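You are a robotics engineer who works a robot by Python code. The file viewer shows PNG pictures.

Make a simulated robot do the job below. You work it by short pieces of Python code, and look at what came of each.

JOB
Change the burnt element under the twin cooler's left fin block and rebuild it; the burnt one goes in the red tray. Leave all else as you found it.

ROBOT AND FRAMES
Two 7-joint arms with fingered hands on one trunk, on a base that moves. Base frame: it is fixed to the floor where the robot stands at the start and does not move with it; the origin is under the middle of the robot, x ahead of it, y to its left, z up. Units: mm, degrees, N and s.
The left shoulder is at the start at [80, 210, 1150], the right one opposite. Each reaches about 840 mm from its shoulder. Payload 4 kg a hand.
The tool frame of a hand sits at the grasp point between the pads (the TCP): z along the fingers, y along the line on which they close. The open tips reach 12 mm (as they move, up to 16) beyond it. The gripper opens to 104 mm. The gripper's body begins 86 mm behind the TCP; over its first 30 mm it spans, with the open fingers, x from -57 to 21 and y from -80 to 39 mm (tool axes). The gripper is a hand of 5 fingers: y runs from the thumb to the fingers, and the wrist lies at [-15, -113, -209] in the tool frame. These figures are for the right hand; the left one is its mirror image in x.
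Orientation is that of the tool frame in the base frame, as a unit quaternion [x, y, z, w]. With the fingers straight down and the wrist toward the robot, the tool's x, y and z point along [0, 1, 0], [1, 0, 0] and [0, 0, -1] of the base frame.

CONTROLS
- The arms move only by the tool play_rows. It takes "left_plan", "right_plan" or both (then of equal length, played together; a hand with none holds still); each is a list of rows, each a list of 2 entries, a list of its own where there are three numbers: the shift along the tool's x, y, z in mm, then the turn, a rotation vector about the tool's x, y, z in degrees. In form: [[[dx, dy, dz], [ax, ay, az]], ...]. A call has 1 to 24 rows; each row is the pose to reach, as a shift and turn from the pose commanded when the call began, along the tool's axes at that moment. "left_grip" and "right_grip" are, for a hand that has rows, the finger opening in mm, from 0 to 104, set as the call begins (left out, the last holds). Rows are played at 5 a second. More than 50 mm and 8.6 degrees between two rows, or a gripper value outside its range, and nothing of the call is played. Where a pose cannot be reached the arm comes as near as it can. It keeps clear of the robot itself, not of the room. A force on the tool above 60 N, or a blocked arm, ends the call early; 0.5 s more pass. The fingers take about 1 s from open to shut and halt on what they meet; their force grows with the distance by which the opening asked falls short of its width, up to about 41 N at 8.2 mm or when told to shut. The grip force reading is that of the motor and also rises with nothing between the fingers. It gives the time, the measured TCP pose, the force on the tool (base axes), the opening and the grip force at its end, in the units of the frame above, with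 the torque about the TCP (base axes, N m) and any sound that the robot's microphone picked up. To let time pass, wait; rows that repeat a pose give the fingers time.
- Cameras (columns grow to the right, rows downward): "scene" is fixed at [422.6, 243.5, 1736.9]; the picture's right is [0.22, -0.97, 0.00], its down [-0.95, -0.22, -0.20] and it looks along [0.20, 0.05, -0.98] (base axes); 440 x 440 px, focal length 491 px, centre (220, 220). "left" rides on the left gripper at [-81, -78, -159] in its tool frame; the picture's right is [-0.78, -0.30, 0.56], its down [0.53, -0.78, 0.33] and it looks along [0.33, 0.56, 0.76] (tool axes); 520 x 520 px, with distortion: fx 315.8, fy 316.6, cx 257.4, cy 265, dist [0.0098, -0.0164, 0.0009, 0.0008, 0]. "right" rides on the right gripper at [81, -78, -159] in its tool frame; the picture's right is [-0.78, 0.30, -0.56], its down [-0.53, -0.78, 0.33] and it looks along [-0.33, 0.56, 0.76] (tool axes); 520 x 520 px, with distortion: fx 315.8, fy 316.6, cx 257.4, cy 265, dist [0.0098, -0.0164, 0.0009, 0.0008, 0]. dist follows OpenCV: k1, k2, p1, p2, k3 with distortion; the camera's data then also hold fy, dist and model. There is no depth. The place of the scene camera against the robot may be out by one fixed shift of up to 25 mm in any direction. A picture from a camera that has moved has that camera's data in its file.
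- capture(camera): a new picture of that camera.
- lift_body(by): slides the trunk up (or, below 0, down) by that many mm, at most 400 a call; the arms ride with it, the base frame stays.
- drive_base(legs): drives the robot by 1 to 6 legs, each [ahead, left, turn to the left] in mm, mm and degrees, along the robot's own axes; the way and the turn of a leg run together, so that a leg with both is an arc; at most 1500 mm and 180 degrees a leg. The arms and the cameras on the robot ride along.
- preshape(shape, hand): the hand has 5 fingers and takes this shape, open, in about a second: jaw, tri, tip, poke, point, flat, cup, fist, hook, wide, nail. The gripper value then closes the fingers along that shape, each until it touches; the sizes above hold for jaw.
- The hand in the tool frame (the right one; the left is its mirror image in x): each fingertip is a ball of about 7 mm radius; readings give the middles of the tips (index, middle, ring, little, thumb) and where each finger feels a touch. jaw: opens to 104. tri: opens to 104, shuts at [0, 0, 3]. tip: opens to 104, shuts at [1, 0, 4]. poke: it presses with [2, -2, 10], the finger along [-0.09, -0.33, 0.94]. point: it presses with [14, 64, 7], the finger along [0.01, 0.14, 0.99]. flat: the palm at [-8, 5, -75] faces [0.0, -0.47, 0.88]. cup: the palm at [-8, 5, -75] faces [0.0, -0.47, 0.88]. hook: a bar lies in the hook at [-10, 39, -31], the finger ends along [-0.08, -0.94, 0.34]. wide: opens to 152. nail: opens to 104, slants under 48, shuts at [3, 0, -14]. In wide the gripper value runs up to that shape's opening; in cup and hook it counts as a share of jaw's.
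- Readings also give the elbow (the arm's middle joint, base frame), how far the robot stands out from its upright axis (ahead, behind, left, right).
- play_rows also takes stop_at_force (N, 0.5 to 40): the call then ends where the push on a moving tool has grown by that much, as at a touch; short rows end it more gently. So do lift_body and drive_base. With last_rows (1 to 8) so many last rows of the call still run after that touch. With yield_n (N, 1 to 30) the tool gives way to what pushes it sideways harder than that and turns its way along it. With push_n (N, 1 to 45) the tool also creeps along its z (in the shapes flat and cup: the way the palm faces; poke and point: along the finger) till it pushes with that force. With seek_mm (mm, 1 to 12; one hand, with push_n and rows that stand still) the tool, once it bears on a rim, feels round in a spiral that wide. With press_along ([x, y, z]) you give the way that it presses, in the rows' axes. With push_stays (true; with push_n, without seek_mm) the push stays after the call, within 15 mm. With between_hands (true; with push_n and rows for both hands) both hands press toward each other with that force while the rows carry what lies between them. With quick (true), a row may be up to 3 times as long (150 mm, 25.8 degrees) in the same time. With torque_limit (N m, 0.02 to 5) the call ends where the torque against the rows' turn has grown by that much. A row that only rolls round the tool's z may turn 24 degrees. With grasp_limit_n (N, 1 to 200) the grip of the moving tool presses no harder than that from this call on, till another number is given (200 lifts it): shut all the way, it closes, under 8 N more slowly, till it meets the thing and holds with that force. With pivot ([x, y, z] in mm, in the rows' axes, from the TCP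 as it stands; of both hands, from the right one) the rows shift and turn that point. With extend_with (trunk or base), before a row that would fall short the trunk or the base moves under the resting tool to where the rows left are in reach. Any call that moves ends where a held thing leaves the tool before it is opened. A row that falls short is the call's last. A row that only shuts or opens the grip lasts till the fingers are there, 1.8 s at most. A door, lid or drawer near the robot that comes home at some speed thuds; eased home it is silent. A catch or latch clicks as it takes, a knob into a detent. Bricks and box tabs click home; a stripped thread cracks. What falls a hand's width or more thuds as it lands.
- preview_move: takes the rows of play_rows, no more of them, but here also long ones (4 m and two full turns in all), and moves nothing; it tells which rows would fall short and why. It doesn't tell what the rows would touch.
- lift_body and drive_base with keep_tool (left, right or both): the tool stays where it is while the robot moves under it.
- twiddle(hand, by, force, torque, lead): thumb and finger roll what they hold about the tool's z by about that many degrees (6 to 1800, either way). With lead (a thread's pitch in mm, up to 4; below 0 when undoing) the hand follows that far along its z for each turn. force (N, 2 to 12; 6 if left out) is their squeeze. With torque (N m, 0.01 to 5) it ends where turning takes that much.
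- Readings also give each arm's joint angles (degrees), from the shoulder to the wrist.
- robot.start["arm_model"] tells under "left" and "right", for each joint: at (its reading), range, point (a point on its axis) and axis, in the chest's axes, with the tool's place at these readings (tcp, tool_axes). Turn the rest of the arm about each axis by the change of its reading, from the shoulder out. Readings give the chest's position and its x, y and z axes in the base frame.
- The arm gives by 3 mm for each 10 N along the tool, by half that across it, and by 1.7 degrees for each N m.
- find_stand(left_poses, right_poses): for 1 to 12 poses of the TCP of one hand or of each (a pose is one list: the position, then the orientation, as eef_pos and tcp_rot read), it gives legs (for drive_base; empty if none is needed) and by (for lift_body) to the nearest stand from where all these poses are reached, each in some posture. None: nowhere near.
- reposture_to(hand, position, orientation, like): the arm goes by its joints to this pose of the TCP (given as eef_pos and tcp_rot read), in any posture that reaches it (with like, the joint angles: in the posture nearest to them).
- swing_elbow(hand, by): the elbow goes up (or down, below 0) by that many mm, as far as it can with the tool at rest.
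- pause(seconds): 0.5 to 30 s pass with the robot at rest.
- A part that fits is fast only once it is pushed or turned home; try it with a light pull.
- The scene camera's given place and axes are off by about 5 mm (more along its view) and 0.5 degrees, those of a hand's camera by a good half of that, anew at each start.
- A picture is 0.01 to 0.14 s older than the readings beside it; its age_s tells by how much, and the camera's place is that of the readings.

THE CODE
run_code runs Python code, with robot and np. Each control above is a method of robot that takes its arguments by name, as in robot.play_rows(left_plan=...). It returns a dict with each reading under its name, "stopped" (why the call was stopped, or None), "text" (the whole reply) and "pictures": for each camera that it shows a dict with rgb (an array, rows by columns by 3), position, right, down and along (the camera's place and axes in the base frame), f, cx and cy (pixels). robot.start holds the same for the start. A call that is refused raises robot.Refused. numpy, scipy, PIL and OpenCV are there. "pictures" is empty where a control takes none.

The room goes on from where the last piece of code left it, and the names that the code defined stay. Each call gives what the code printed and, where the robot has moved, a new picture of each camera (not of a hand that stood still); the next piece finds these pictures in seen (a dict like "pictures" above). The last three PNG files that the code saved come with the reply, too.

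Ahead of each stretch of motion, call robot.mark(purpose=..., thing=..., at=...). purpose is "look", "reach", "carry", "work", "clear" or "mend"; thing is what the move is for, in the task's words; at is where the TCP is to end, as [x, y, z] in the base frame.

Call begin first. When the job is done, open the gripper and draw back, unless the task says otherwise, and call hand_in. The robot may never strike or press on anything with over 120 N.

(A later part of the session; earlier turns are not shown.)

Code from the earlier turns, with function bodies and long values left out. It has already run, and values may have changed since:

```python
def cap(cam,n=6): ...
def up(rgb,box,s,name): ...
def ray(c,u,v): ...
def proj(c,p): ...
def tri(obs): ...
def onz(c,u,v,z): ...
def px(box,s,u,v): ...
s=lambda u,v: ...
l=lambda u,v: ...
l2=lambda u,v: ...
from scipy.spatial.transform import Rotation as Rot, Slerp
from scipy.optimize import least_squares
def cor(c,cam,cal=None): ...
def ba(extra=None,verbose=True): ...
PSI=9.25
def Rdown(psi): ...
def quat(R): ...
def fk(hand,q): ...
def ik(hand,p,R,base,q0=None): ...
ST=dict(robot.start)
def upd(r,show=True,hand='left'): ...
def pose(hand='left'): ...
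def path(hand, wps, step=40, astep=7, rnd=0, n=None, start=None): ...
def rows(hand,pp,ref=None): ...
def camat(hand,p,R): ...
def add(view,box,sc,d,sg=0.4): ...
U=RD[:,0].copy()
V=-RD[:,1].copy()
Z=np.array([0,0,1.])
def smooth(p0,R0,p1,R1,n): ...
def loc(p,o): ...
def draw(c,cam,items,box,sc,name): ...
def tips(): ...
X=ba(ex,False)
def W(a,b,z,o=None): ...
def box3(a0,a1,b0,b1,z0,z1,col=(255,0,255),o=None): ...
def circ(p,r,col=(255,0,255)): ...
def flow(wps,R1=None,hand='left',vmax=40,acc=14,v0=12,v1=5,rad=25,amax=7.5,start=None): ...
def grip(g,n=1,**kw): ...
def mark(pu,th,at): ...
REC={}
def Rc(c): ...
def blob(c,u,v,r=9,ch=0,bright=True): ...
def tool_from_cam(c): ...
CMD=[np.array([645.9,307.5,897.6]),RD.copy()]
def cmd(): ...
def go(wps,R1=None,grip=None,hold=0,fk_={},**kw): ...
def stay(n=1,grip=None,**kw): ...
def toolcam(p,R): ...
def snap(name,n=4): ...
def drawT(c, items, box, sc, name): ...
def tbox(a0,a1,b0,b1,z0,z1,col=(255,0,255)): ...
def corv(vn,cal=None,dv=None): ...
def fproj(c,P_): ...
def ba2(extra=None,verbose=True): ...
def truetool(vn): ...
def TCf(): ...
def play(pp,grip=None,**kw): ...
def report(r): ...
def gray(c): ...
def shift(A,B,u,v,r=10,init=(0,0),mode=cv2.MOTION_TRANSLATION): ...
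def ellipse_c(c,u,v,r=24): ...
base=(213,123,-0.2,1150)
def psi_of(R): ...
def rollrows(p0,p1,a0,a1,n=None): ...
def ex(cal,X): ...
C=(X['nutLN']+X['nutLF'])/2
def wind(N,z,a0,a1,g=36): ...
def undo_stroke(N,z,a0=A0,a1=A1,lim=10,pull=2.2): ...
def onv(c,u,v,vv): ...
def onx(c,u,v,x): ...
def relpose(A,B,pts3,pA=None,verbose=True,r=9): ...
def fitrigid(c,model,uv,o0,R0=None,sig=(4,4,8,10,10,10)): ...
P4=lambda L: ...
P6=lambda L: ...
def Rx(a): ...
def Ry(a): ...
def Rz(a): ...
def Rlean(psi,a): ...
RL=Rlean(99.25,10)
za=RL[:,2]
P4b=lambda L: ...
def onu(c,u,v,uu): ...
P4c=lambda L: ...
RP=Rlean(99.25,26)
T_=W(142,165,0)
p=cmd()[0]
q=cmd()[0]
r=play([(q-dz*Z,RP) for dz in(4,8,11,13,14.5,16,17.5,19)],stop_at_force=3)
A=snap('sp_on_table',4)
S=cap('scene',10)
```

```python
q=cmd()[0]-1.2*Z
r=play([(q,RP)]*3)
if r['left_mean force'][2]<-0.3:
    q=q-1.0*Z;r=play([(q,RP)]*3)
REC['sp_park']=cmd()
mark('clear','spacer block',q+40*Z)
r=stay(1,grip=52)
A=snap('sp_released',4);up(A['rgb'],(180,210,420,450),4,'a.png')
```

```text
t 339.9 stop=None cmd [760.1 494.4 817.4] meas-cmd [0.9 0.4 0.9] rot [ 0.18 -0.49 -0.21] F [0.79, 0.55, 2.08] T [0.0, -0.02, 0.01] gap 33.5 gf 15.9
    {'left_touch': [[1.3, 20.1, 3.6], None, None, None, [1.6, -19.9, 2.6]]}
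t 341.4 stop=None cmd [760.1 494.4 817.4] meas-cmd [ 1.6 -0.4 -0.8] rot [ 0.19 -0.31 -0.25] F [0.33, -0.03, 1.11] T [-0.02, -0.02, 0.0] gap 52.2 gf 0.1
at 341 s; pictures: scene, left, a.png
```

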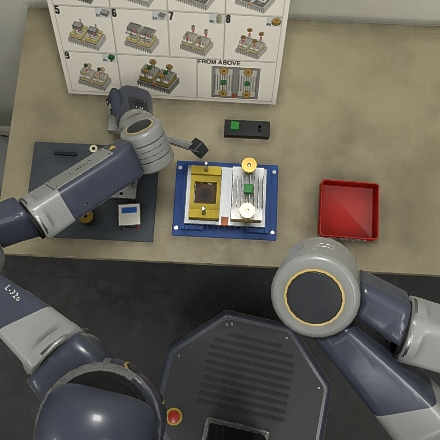

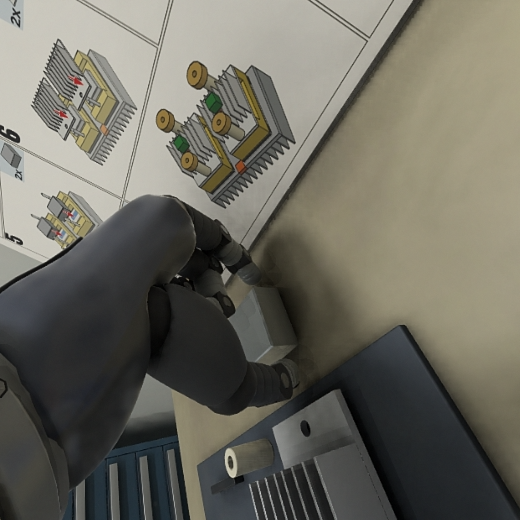

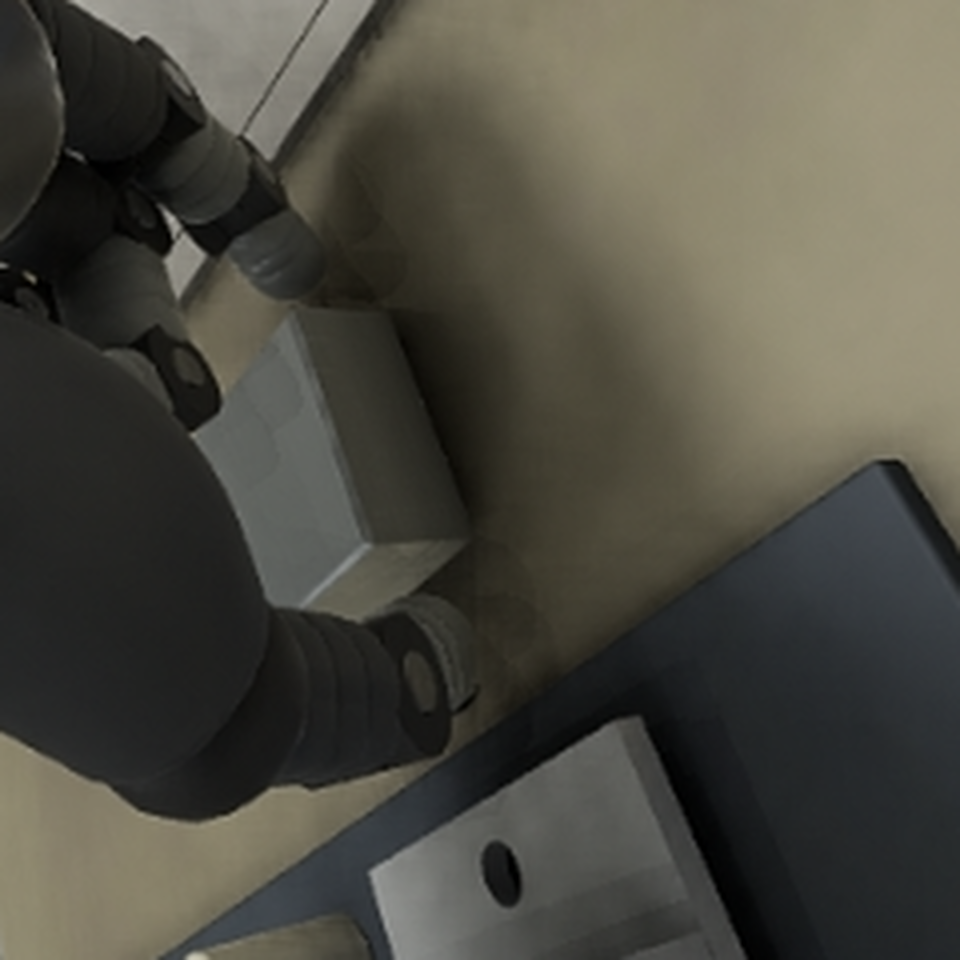

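```python
CMD[0]=CMD[0]+np.array([0.7,0.5,0.3])
def Rnear(b,psi=PSI): return Rdown(psi)@Ry(b)
print(Rnear(17)[:,2]@U)
RF=Rnear(17);zf=RF[:,2]
TF=W(0,9,846)-zf*3.5     # ball centres at z 846
mark('reach','foam frame',TF)
p=cmd()[0];H_=TF+72*Z
r=go([p+105*Z,H_+22*Z,H_],RF,grip=None,fk_=dict(rad=45,v0=6,v1=8))
print(ST['left_joint angles'])
A=snap('foam_hover',8);up(A['rgb'],(200,200,440,460),4,'a.png')
```

```text
0.29237170472273677
t 345.1 stop=None cmd [644.  317.4 921.3] meas-cmd [-2.1  1.8 -2.2] rot [ 0.16 -0.06 -0.18] F [-0.6, 0.3, 0.1] T [0.04, 0.02, -0.01] gap 52.3 gf 0.1
[74.5, 83.9, -90.5, 113.1, 100.2, -54.8, -53.0]
at 345 s; pictures: scene, left, a.png
```

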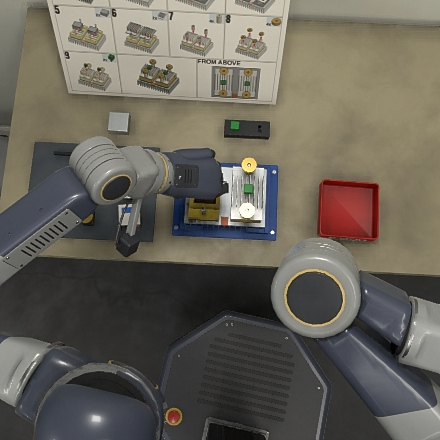

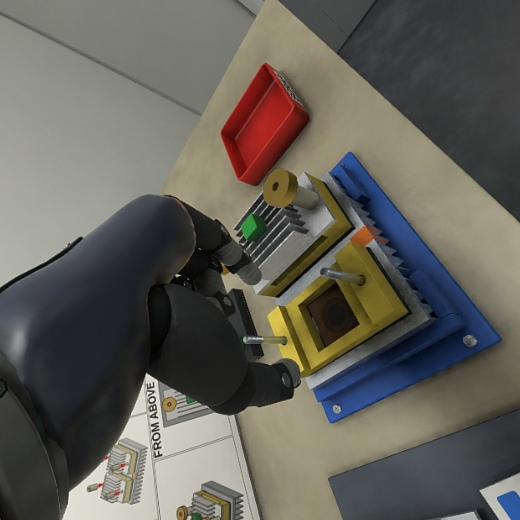

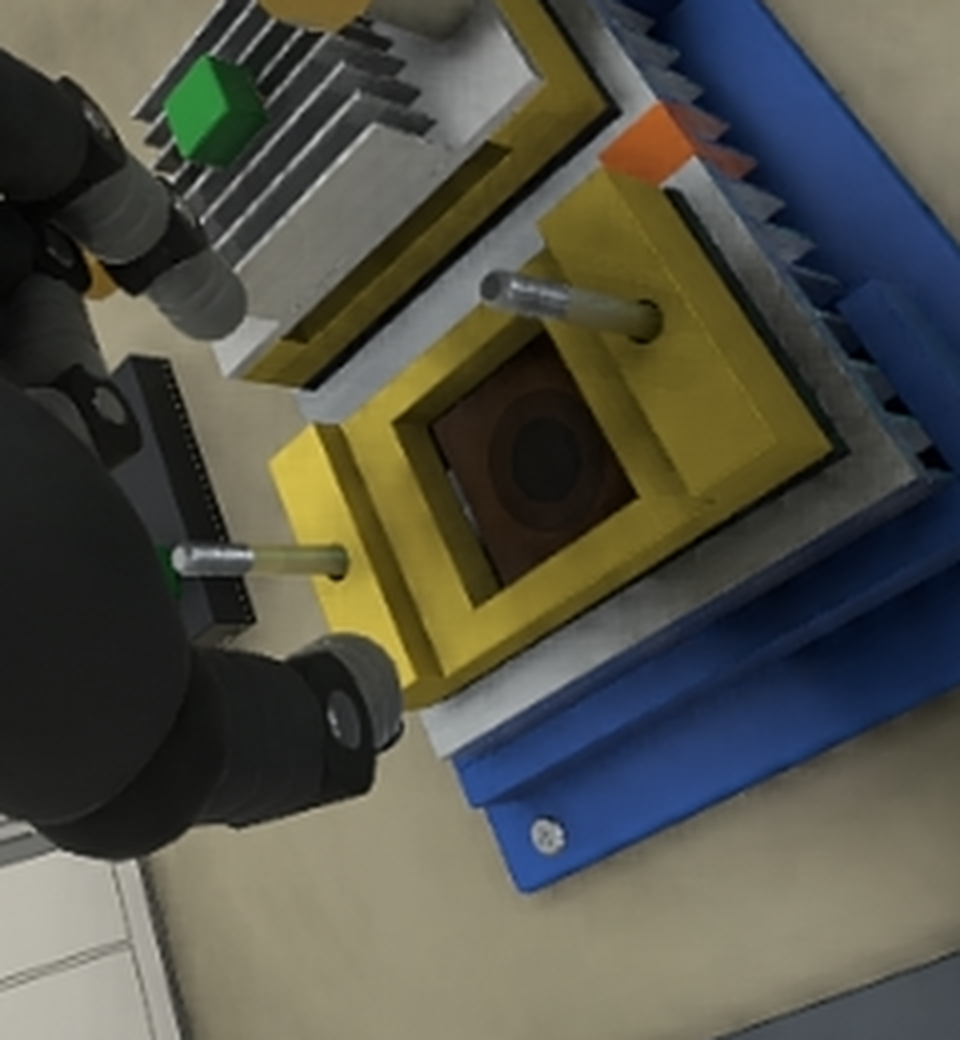

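```python
def locate(A,d,box=(0,0),sc=1,extra={},sg=0.4):
    obs={k:px(box,sc,*v) for k,v in d.items()};obs.update(extra)
    Pw=np.array([X[k] for k in obs]);uv=np.array(list(obs.values()),float)
    p0,R0=tool_from_cam(A)
    def f(x): return np.r_[(fproj(cor(toolcam(p0+x[:3],Rot.from_rotvec(np.radians(x[3:])).as_matrix()@R0),'left'),Pw)-uv).ravel()/sg,x/[.8,.8,.8,.12,.12,.12]]
    so=least_squares(f,np.zeros(6),loss='soft_l1');x=so.x
    p,R=p0+x[:3],Rot.from_rotvec(np.radians(x[3:])).as_matrix()@R0
    print('rms %.2f'%(np.sqrt((so.fun[:-6]**2).mean())*sg),'true',loc(p,C),'true-cmd',(p-A['cmd'][0]).round(2),Rot.from_matrix(R@A['cmd'][1].T).as_rotvec(degrees=True).round(2))
    A['true']=(p,R);return p,R
def screws(A,ks=('screwNL','screwFL')): return {k:blob(A,*proj(cor(A,'left'),X[k]),r=7) for k in ks}
ba2(ex,False)
C=(X['nutLN']+X['nutLF'])/2;C[2]=0;print(C)
pt=locate(A,dict(studN=(490,289),studF=(180,558),hsNL=(922,477),hsFL=(443,758),orange=(650,143)),(200,200),4,screws(A))
c=cor(toolcam(*pt),'left')
print('window',[loc(onz(c,*px((200,200),4,u,v),852.5),C) for u,v in[(392,424),(475,608),(639,496)]])
print('foam',[loc(onz(c,*px((200,200),4,u,v),860.8),C) for u,v in[(270,463),(775,441),(538,221)]])
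print('right fin',[loc(onz(c,*px((200,200),4,u,v),886),C) for u,v in[(374,124)]],'right plate',[loc(onz(c,*px((200,200),4,u,v),864),C) for u,v in[(543,75),(226,375)]])
```

```text
{'scene': array([ 9.73,  0.55,  5.46, -0.24,  0.2 ,  0.5 ]), 'left': array([-1.76,  1.96,  2.85, -0.48,  0.13,  0.02]), 'right': array([ 1.64, -2.29, -1.71,  0.13,  0.24, -0.43])} rms 0.72
  big L2 plNR [0.9  0.16]
  big L2 screwNL [ 0.19 -0.62]
  big L7 pedL [-0.39  1.14]
  big L8 screwFL [ 0.85 -0.07]
  big L8 plFL [-0.95  0.12]
  big L8 hsFL [-1.07 -0.62]
  big L10 screwNL [-0.84  0.39]
  big L11 finLn [ 1.13 -0.18]
  big L11 plNR [-0.92 -0.61]
[646.21796686 308.82617397   0.        ]
rms 0.69 true [ -1.1   8.9 918.6] true-cmd [-0.35  0.04 -2.72] [ 0.43 -0.33 -0.06]
window [array([ 21. , -19.5, 852.5]), array([ 20.4,  21.1, 852.5]), array([-20.3,  20.8, 852.5])]
foam [array([ 49. , -26.4, 860.8]), array([-48.8,  28.1, 860.8]), array([-33.2, -27.6, 860.8])]
right fin [array([-26.9, -50. , 886. ])] right plate [array([-49.5, -47.8, 864. ]), array([ 49.3, -49.2, 864. ])]
at 345 s; pictures: none, as the robot has not moved
```

```python
CMD[0]=CMD[0]+np.array([-0.6,0.4,-2.5]);CMD[1]=Rot.from_rotvec(np.radians([.3,-.2,-.1])).as_matrix()@CMD[1]
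TF=W(0,9.3,846.5)-zf*3.5
r=play([(TF+d*Z,RF) for d in(66,60,52)],grip=75)
r=play([(TF+d*Z,RF) for d in(47,42,37,32,27,22,17,12,8,4.5,2,0)],stop_at_force=2)
print(r['left_fingertips'])
A=snap('foam_open',4);up(A['rgb'],(170,180,430,460),4,'a.png')
```

```text
t 346.2 stop=None cmd [643.7 317.8 901.8] meas-cmd [ 0.3 -0.3  1.2] rot [ 0.04  0.04 -0.2 ] F [-1.0, 0.2, 0.5] T [0.0, 0.0, 0.02] gap 74.7 gf 0.1
t 349.0 stop=None cmd [643.7 317.8 849.8] meas-cmd [1.2 0.1 1.4] rot [ 0.02  0.04 -0.08] F [0.3, 0.7, -0.2] T [-0.02, 0.03, 0.0] gap 74.7 gf 0.1
[[0.3, 43.7, 3.1], [9.0, -2.2, -46.5], [24.5, -6.4, -55.3], [35.8, -8.4, -62.0], [0.1, -46.8, 3.1]]
at 349 s; pictures: scene, left, a.png
```

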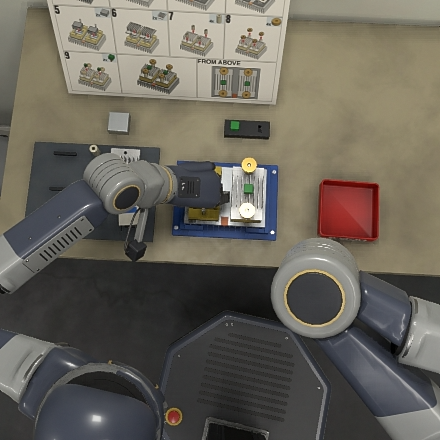

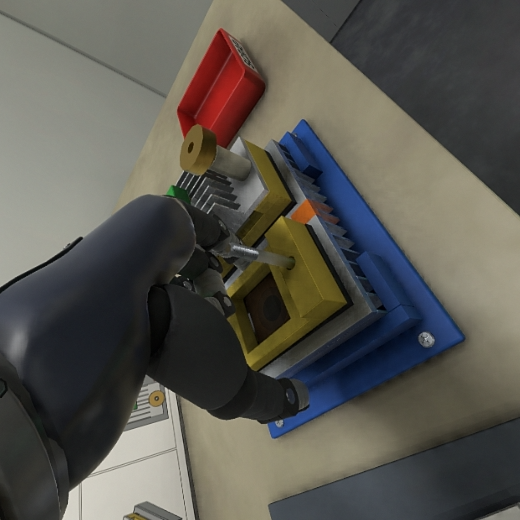

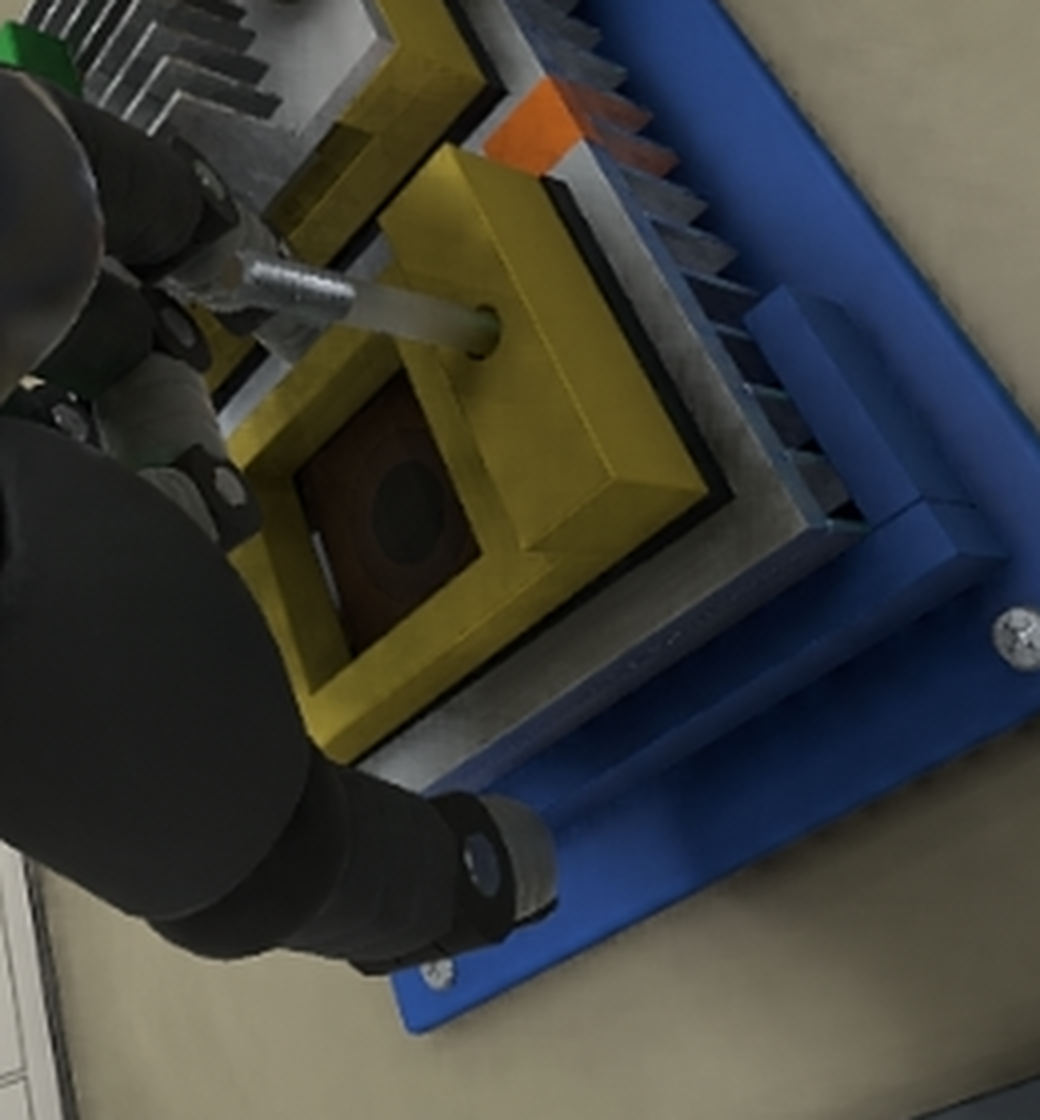

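```python
pt=locate(A,dict(studN=(240,272),hsNL=(812,526),orange=(535,128),screwNL=(1021,637),screwFL=(437,971)),(170,180),4,dict(nutRN=(191,148.5)))
dz=np.clip(pt[0][2]-TF[2],-1,1.5);print(dz)
p=cmd()[0]-dz*Z
r=play([(p,RF)]*9,grip=0,grasp_limit_n=7)
print(r['left_fingertips'])
REC['foam_src']=cmd();A=snap('foam_grip',4);up(A['rgb'],(170,180,430,460),4,'a.png')
```

```text
rms 1.02 true [-8.000e-01  9.600e+00  8.519e+02] true-cmd [0.18 0.32 2.08] [ 0.04  0.11 -0.33]
1.5
t 351.2 stop=None cmd [643.7 317.8 848.3] meas-cmd [ 0.4 -0.2  0.5] rot [-0.09  0.03 -0.1 ] F [-0.16, -0.39, 0.11] T [-0.03, 0.0, 0.02] gap 59.3 gf 7.1
    {'left_touch': [[-0.5, 35.6, 4.1], None, None, None, None]}
[[0.0, 41.0, 4.6], [9.1, -3.1, -48.1], [25.0, -7.6, -56.4], [35.8, -8.4, -62.0], [0.1, -28.6, 2.7]]
at 351 s; pictures: scene, left, a.png
```

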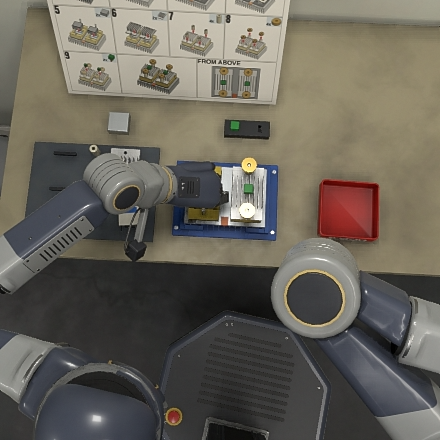

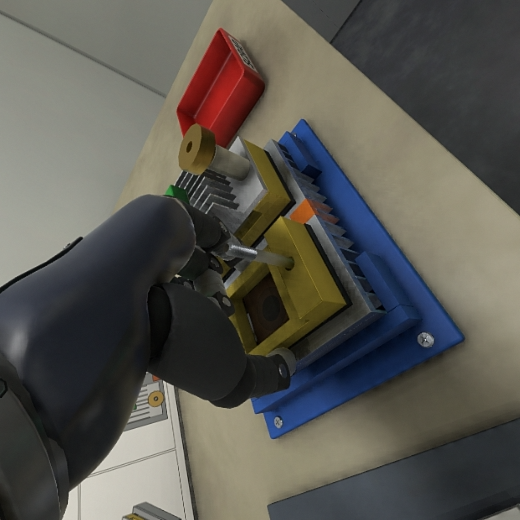

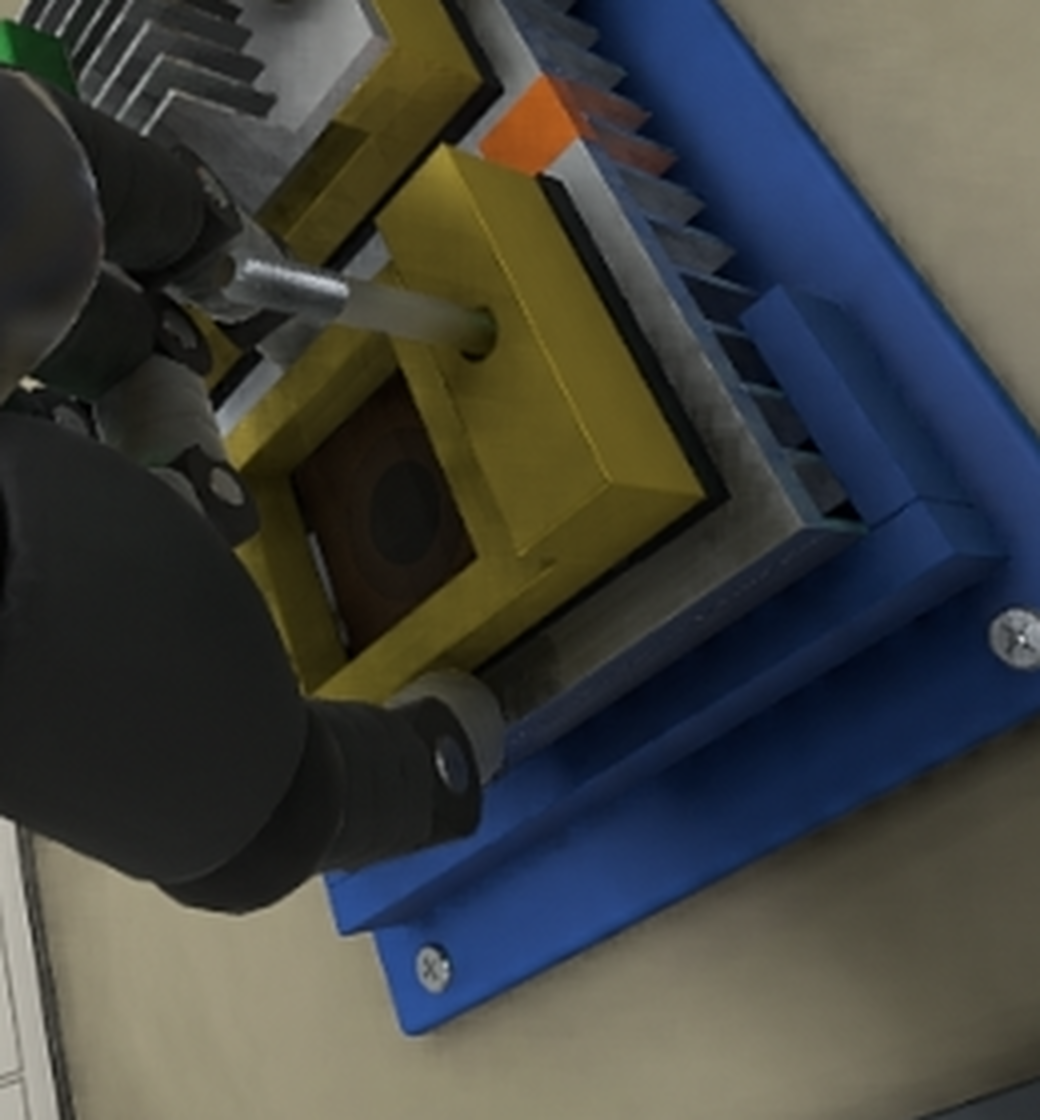

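```python
r=upd(robot.pause(seconds=1.0),False);report(r);print(r['left_fingertips'])
A=snap('foam_grip',4);up(A['rgb'],(170,180,430,460),4,'a.png')
```

```text
t 352.2 stop=None cmd [643.7 317.8 848.3] meas-cmd [ 0.6 -0.6  0.5] rot [-0.09  0.03 -0.1 ] F [0.72, -1.75, 0.02] T [0.01, 0.01, 0.03] gap 54.0 gf 6.7
    {'left_touch': [[-0.1, 35.0, 4.2], None, None, None, [-0.5, -20.9, 2.8]]}
[[0.1, 39.8, 3.6], [8.9, -2.6, -57.0], [25.0, -6.3, -64.2], [35.8, -7.2, -69.0], [0.1, -26.4, 2.6]]
at 352 s; pictures: scene, a.png
```

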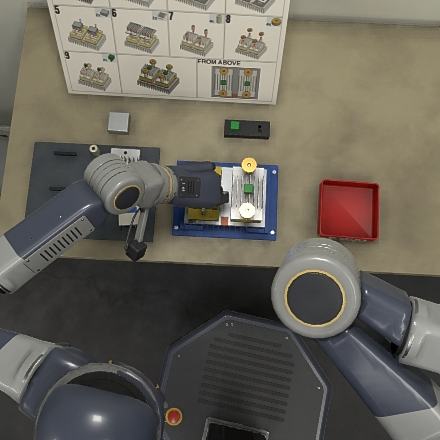

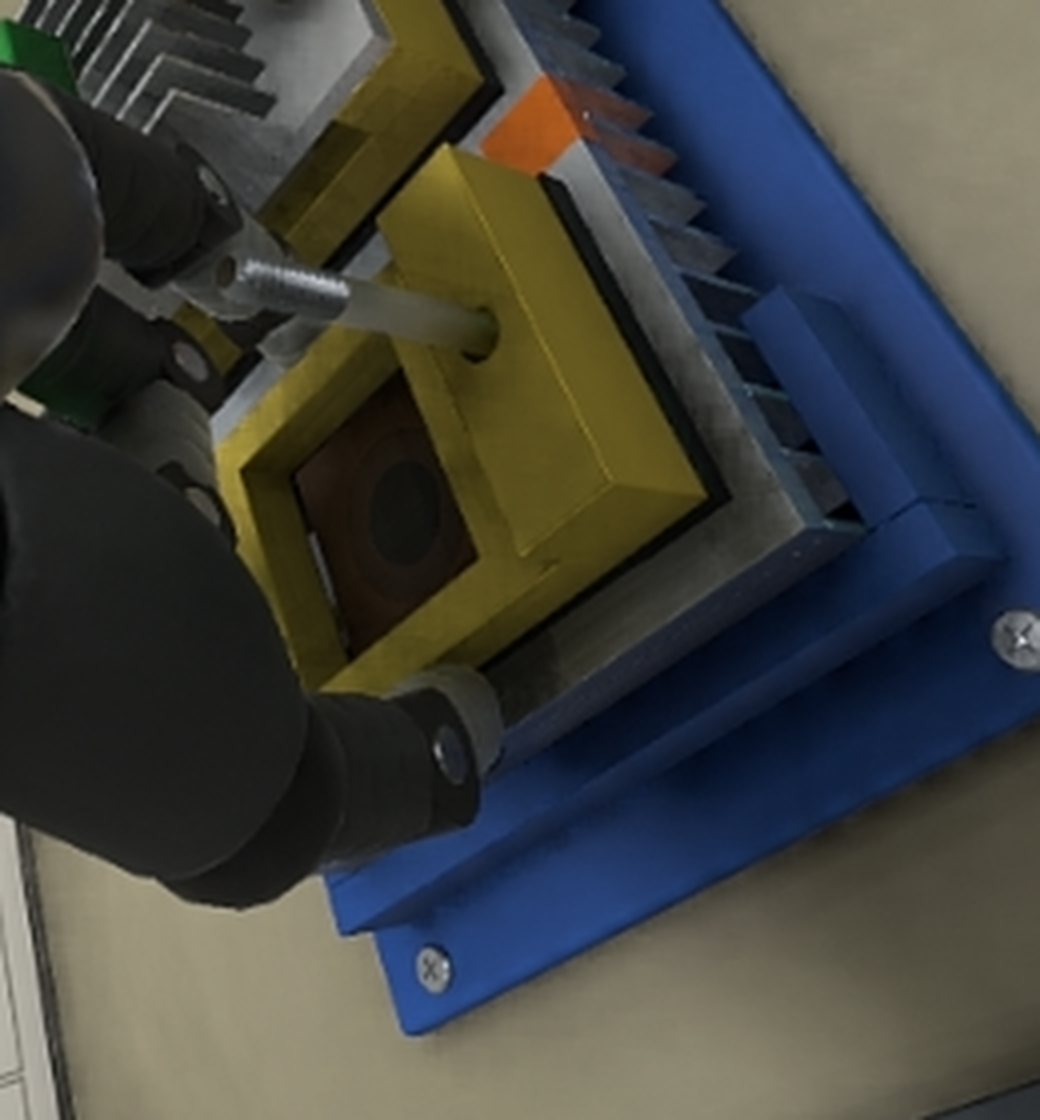

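```python
mark('carry','foam frame to the left rails',W(39.6,289,824))
p=cmd()[0]-0.8*V;REC['foam_src']=(p.copy(),RF)
r=play([(p+d*Z,RF) for d in(1.5,4,8,13,18,23,28,33,38,43,48,53,58,62,65)],stop_at_force=5)
print(r['left_fingertips'])
A=snap('foam_up',6);up(A['rgb'],(170,180,430,460),4,'a.png')
```

```text
t 355.6 stop=None cmd [643.8 317.1 913.3] meas-cmd [1.8 0.1 1. ] rot [-0.09  0.03 -0.1 ] F [0.9, -0.4, -0.2] T [0.01, 0.0, 0.02] gap 54.2 gf 7.4
    {'left_touch': [[-0.1, 34.0, 3.5], None, None, None, [-0.6, -22.0, 3.0]]}
[[0.1, 39.4, 3.7], [9.5, -1.9, -57.7], [25.0, -5.5, -65.0], [37.3, -5.5, -71.5], [-1.6, -27.1, 2.6]]
at 356 s; pictures: scene, left, a.png
```

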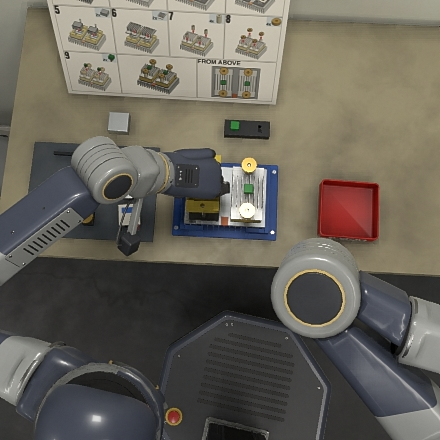

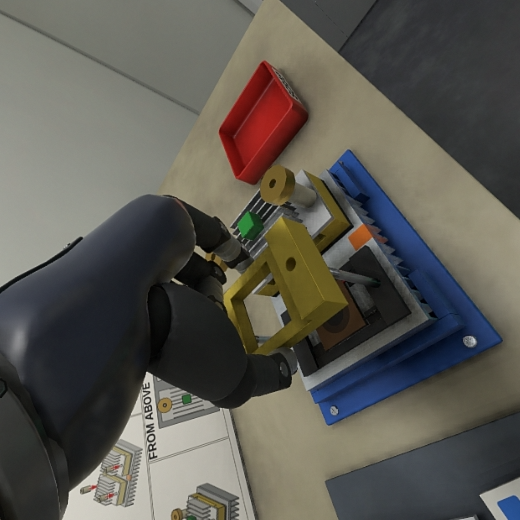

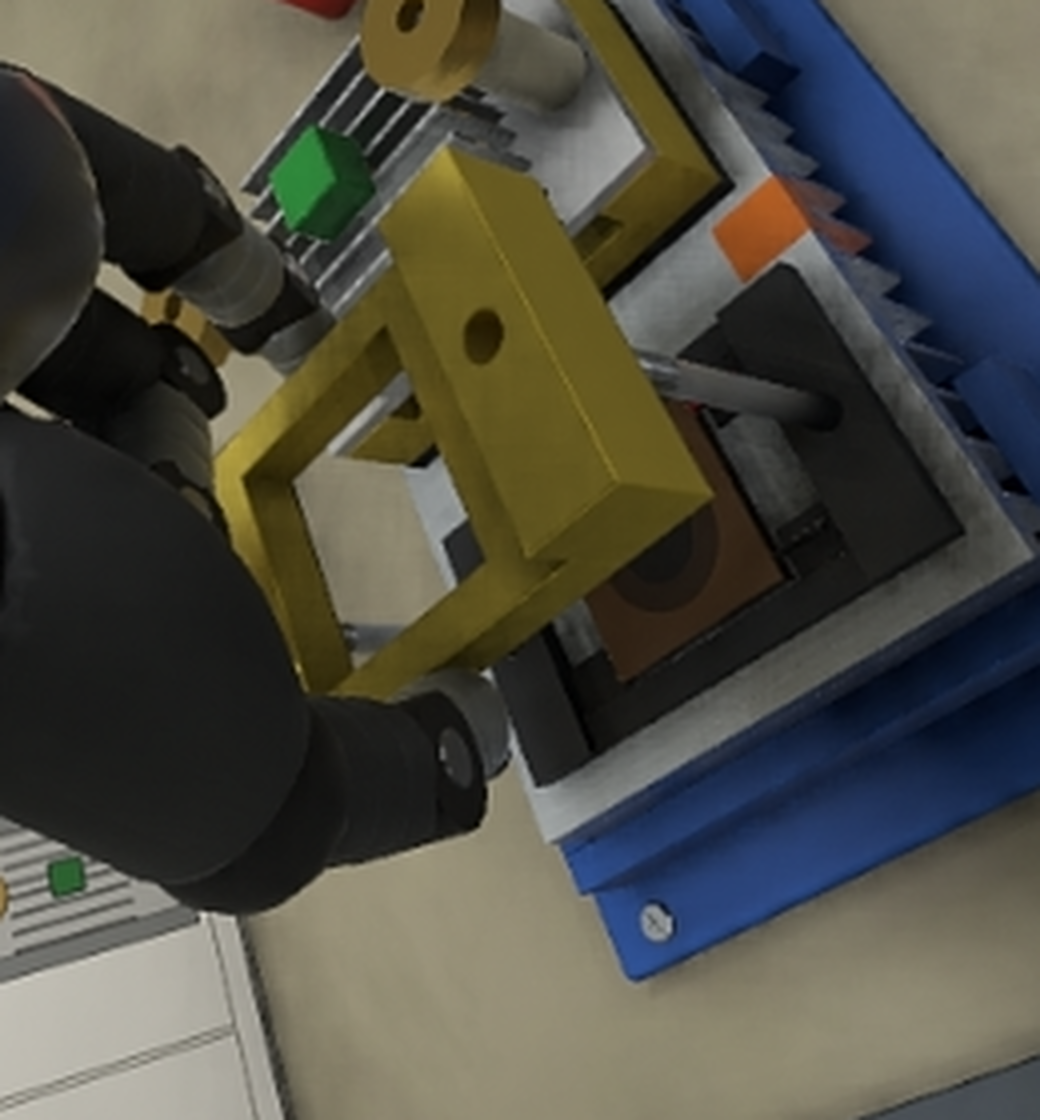

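```python
T_=W(38.6,288.3,0)
p=cmd()[0]
r=go([p+28*Z,T_+940*Z,T_+833*Z],RF,fk_=dict(rad=22,v0=8,v1=8))
q=cmd()[0]
r=play([(q-dz*Z,RF) for dz in(3,5,6.5,8,9.5,11,12.5,14)],stop_at_force=1.5)
A=snap('foam_on_rails',8);up(A['rgb'],(170,180,430,460),4,'a.png')
S=cap('scene',12);up(S['rgb'],(178,155,238,230),16,'b.png');REC['scene_el']=S
up(A['rgb'],(100,0,280,150),7,'c.png')
```

```text
t 358.6 stop=None cmd [638.  599.6 833. ] meas-cmd [0.7 1.9 0. ] rot [-0.09  0.03 -0.1 ] F [0.3, -0.6, 0.3] T [0.01, 0.02, -0.03] gap 54.5 gf 7.3
    {'left_touch': [[0.0, 34.1, 4.1], None, None, None, [-1.9, -22.7, 3.3]]}
planned end [638.  599.6 819. ]
t 360.8 stop=stopped in row 8 (left hand): the force on the tool changed by as much as was asked; the commanded pose now lies on the row's line, as far along as the tool got cmd [638.  599.6 820.2] meas-cmd [1.7 0.1 0. ] rot [ 0.02  0.04 -0.08] F [-0.5, -0.2, 1.2] T [0.05, 0.0, 0.02] gap 53.8 gf 6.5
    {'left_touch': [[0.2, 34.1, 4.0], None, None, None, [0.1, -21.8, 3.0]]}
at 361 s; pictures: scene, left, a.png, b.png, c.png
```

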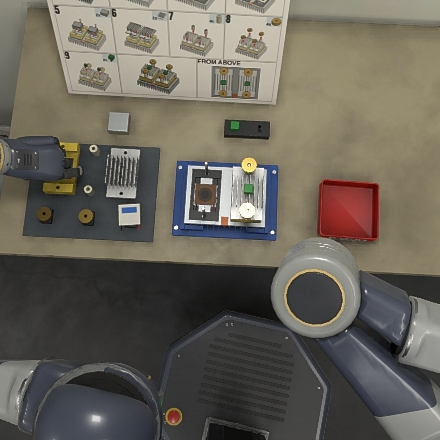

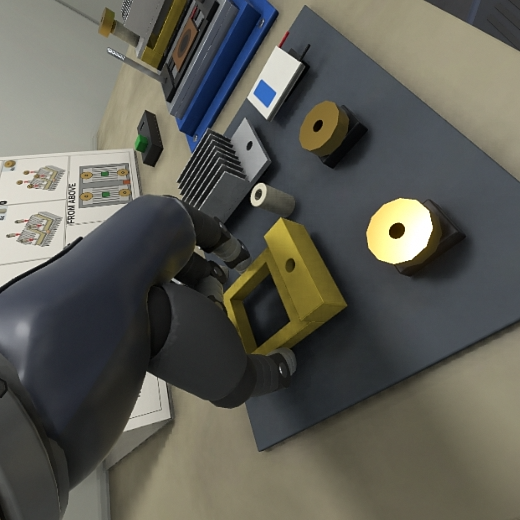

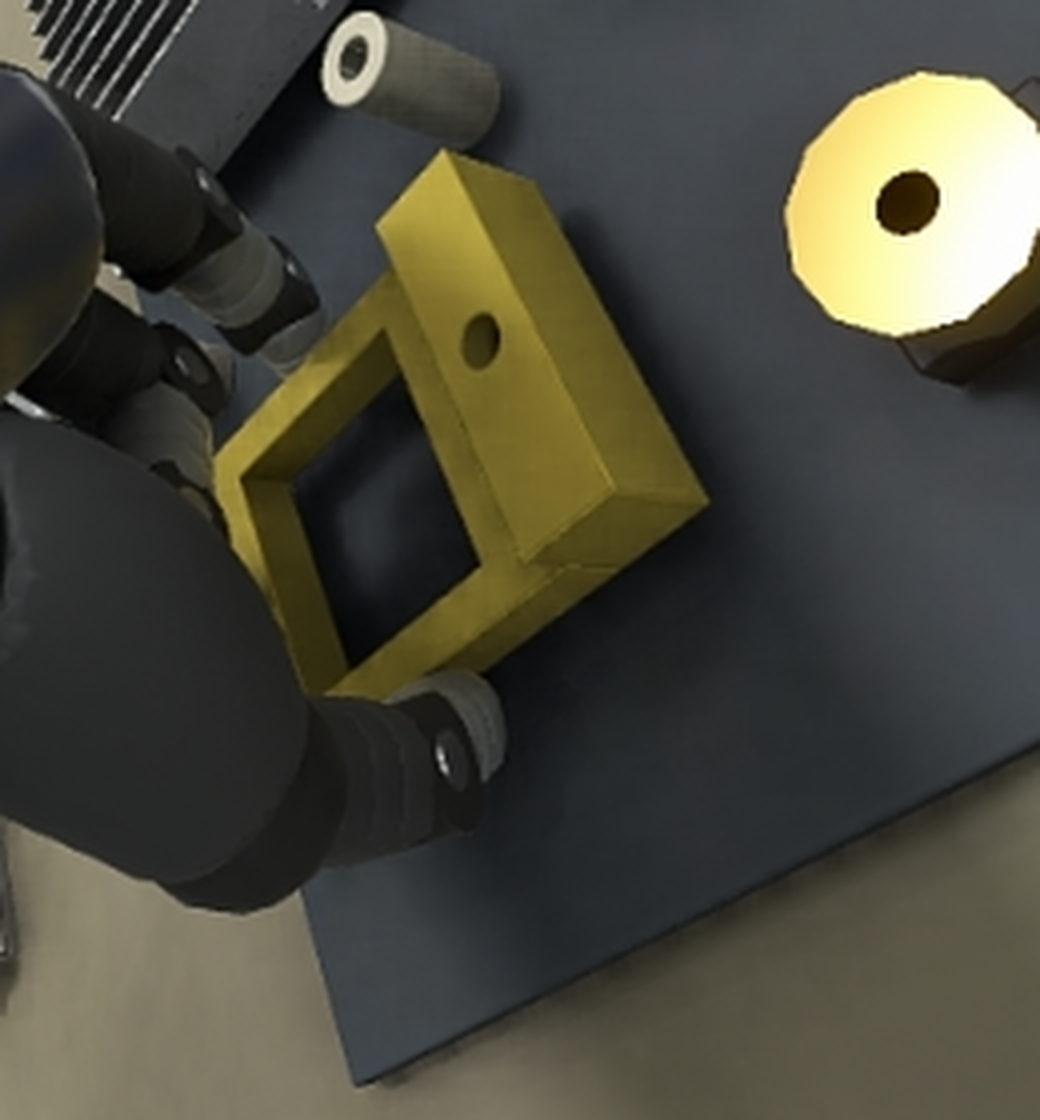

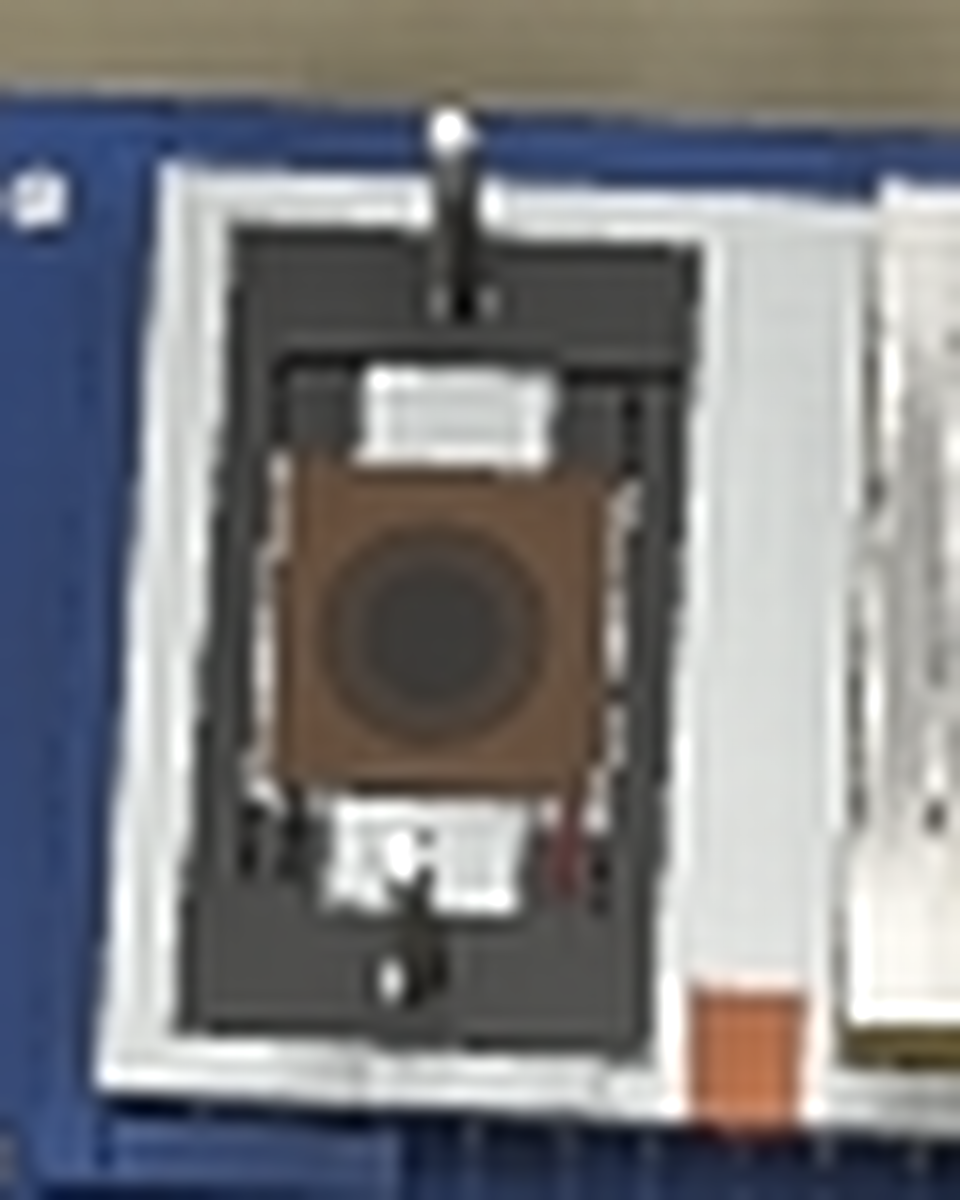

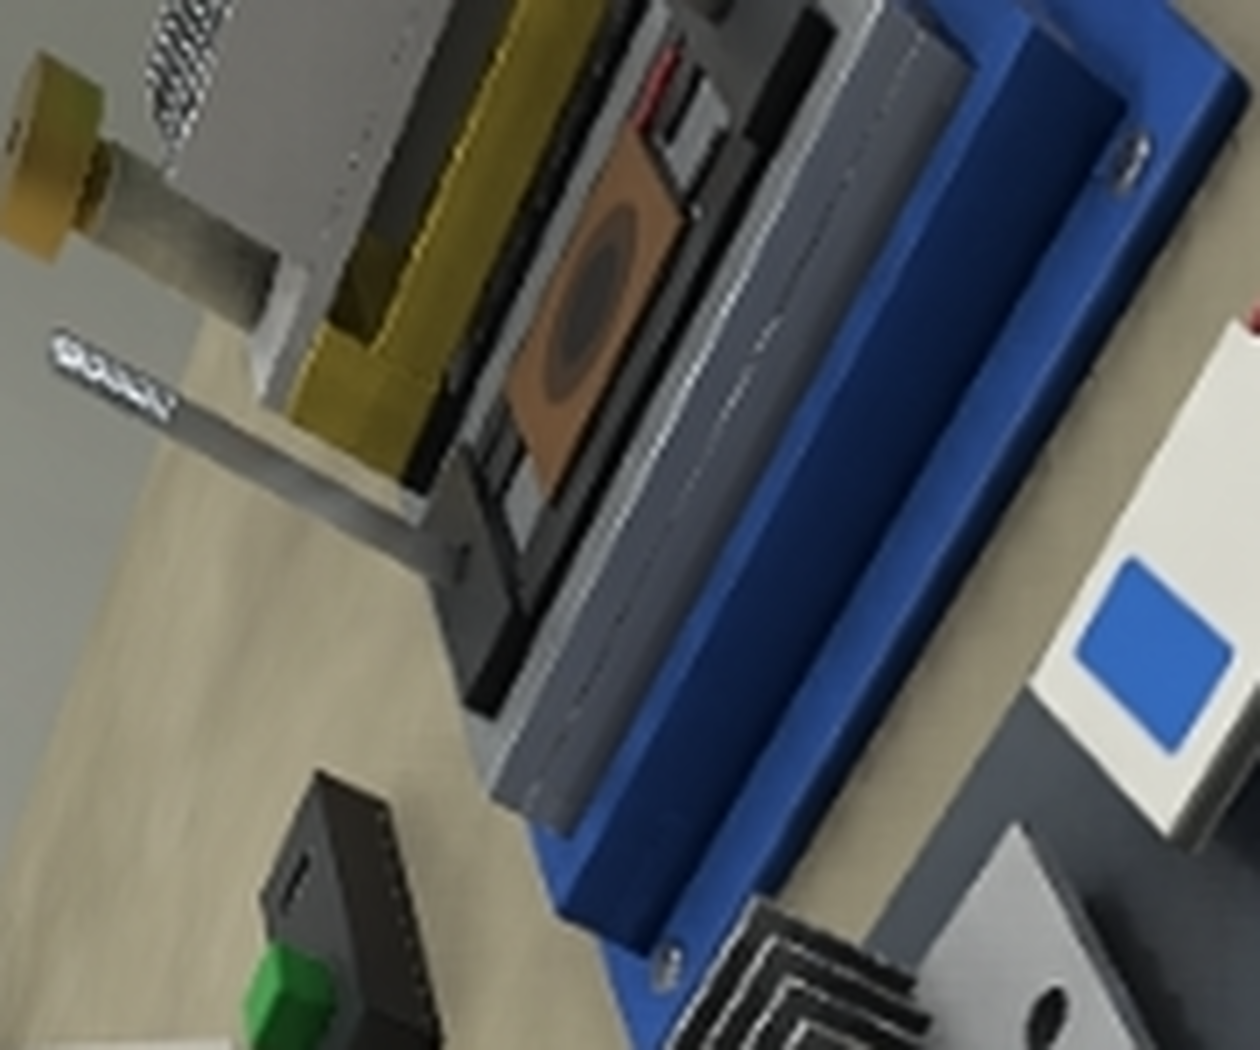

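```python
REC['foam_park']=cmd()
mark('clear','foam frame',cmd()[0]+40*Z)
r=stay(1,grip=78)
mark('reach','burnt element',W(0,0,842))
p=cmd()[0];H_=W(0,3,920)
r=go([p+115*Z,H_+22*Z,H_],RF,fk_=dict(rad=45,v0=6,v1=8))
r=upd(robot.preshape(shape='nail',hand='left'),False);report(r);print(r['left_fingertips'])
r=play([(H_-d*Z,RF) for d in(1,3,5,6,6)],grip=46);print(r['left_fingertips'])
A=snap('el_hover',10);up(A['rgb'],(140,180,420,440),4,'a.png');up(A['rgb'],(265,240,425,400),7,'b.png')
```

```text
t 362.3 stop=None cmd [638.  599.6 820.2] meas-cmd [ 1.7  0.4 -0.1] rot [ 0.02  0.04 -0.08] F [0.14, 0.11, 0.23] T [-0.02, -0.01, -0.01] gap 79.0 gf 0.1
t 365.6 stop=None cmd [645.7 311.8 920. ] meas-cmd [1.3 0.2 2.3] rot [-0.09  0.03 -0.1 ] F [0.0, -0.1, 0.3] T [-0.01, 0.01, -0.02] gap 79.0 gf 0.0
t 366.5 stop=None cmd [645.7 311.8 920. ] meas-cmd [1.6 0.2 2.5] rot [-0.09  0.03 -0.1 ] F [-1.2, 0.2, 0.1] T [-0.01, 0.01, -0.02] gap 97.4 gf 0.0
[[-0.5, 57.7, 3.1], [8.6, -4.0, -46.4], [25.3, -7.0, -55.8], [35.6, -8.2, -62.2], [0.3, -59.4, 2.2]]
t 367.9 stop=None cmd [645.7 311.8 914. ] meas-cmd [0.3 0.2 1.6] rot [-0.09  0.03 -0.1 ] F [-0.3, 0.4, -0.2] T [-0.01, 0.02, -0.01] gap 46.3 gf 0.0
[[-1.2, 29.5, -13.9], [8.6, -4.0, -46.4], [25.3, -7.0, -55.8], [35.6, -8.2, -62.2], [-1.3, -30.7, -13.7]]
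at 368 s; pictures: scene, left, a.png, b.png
```

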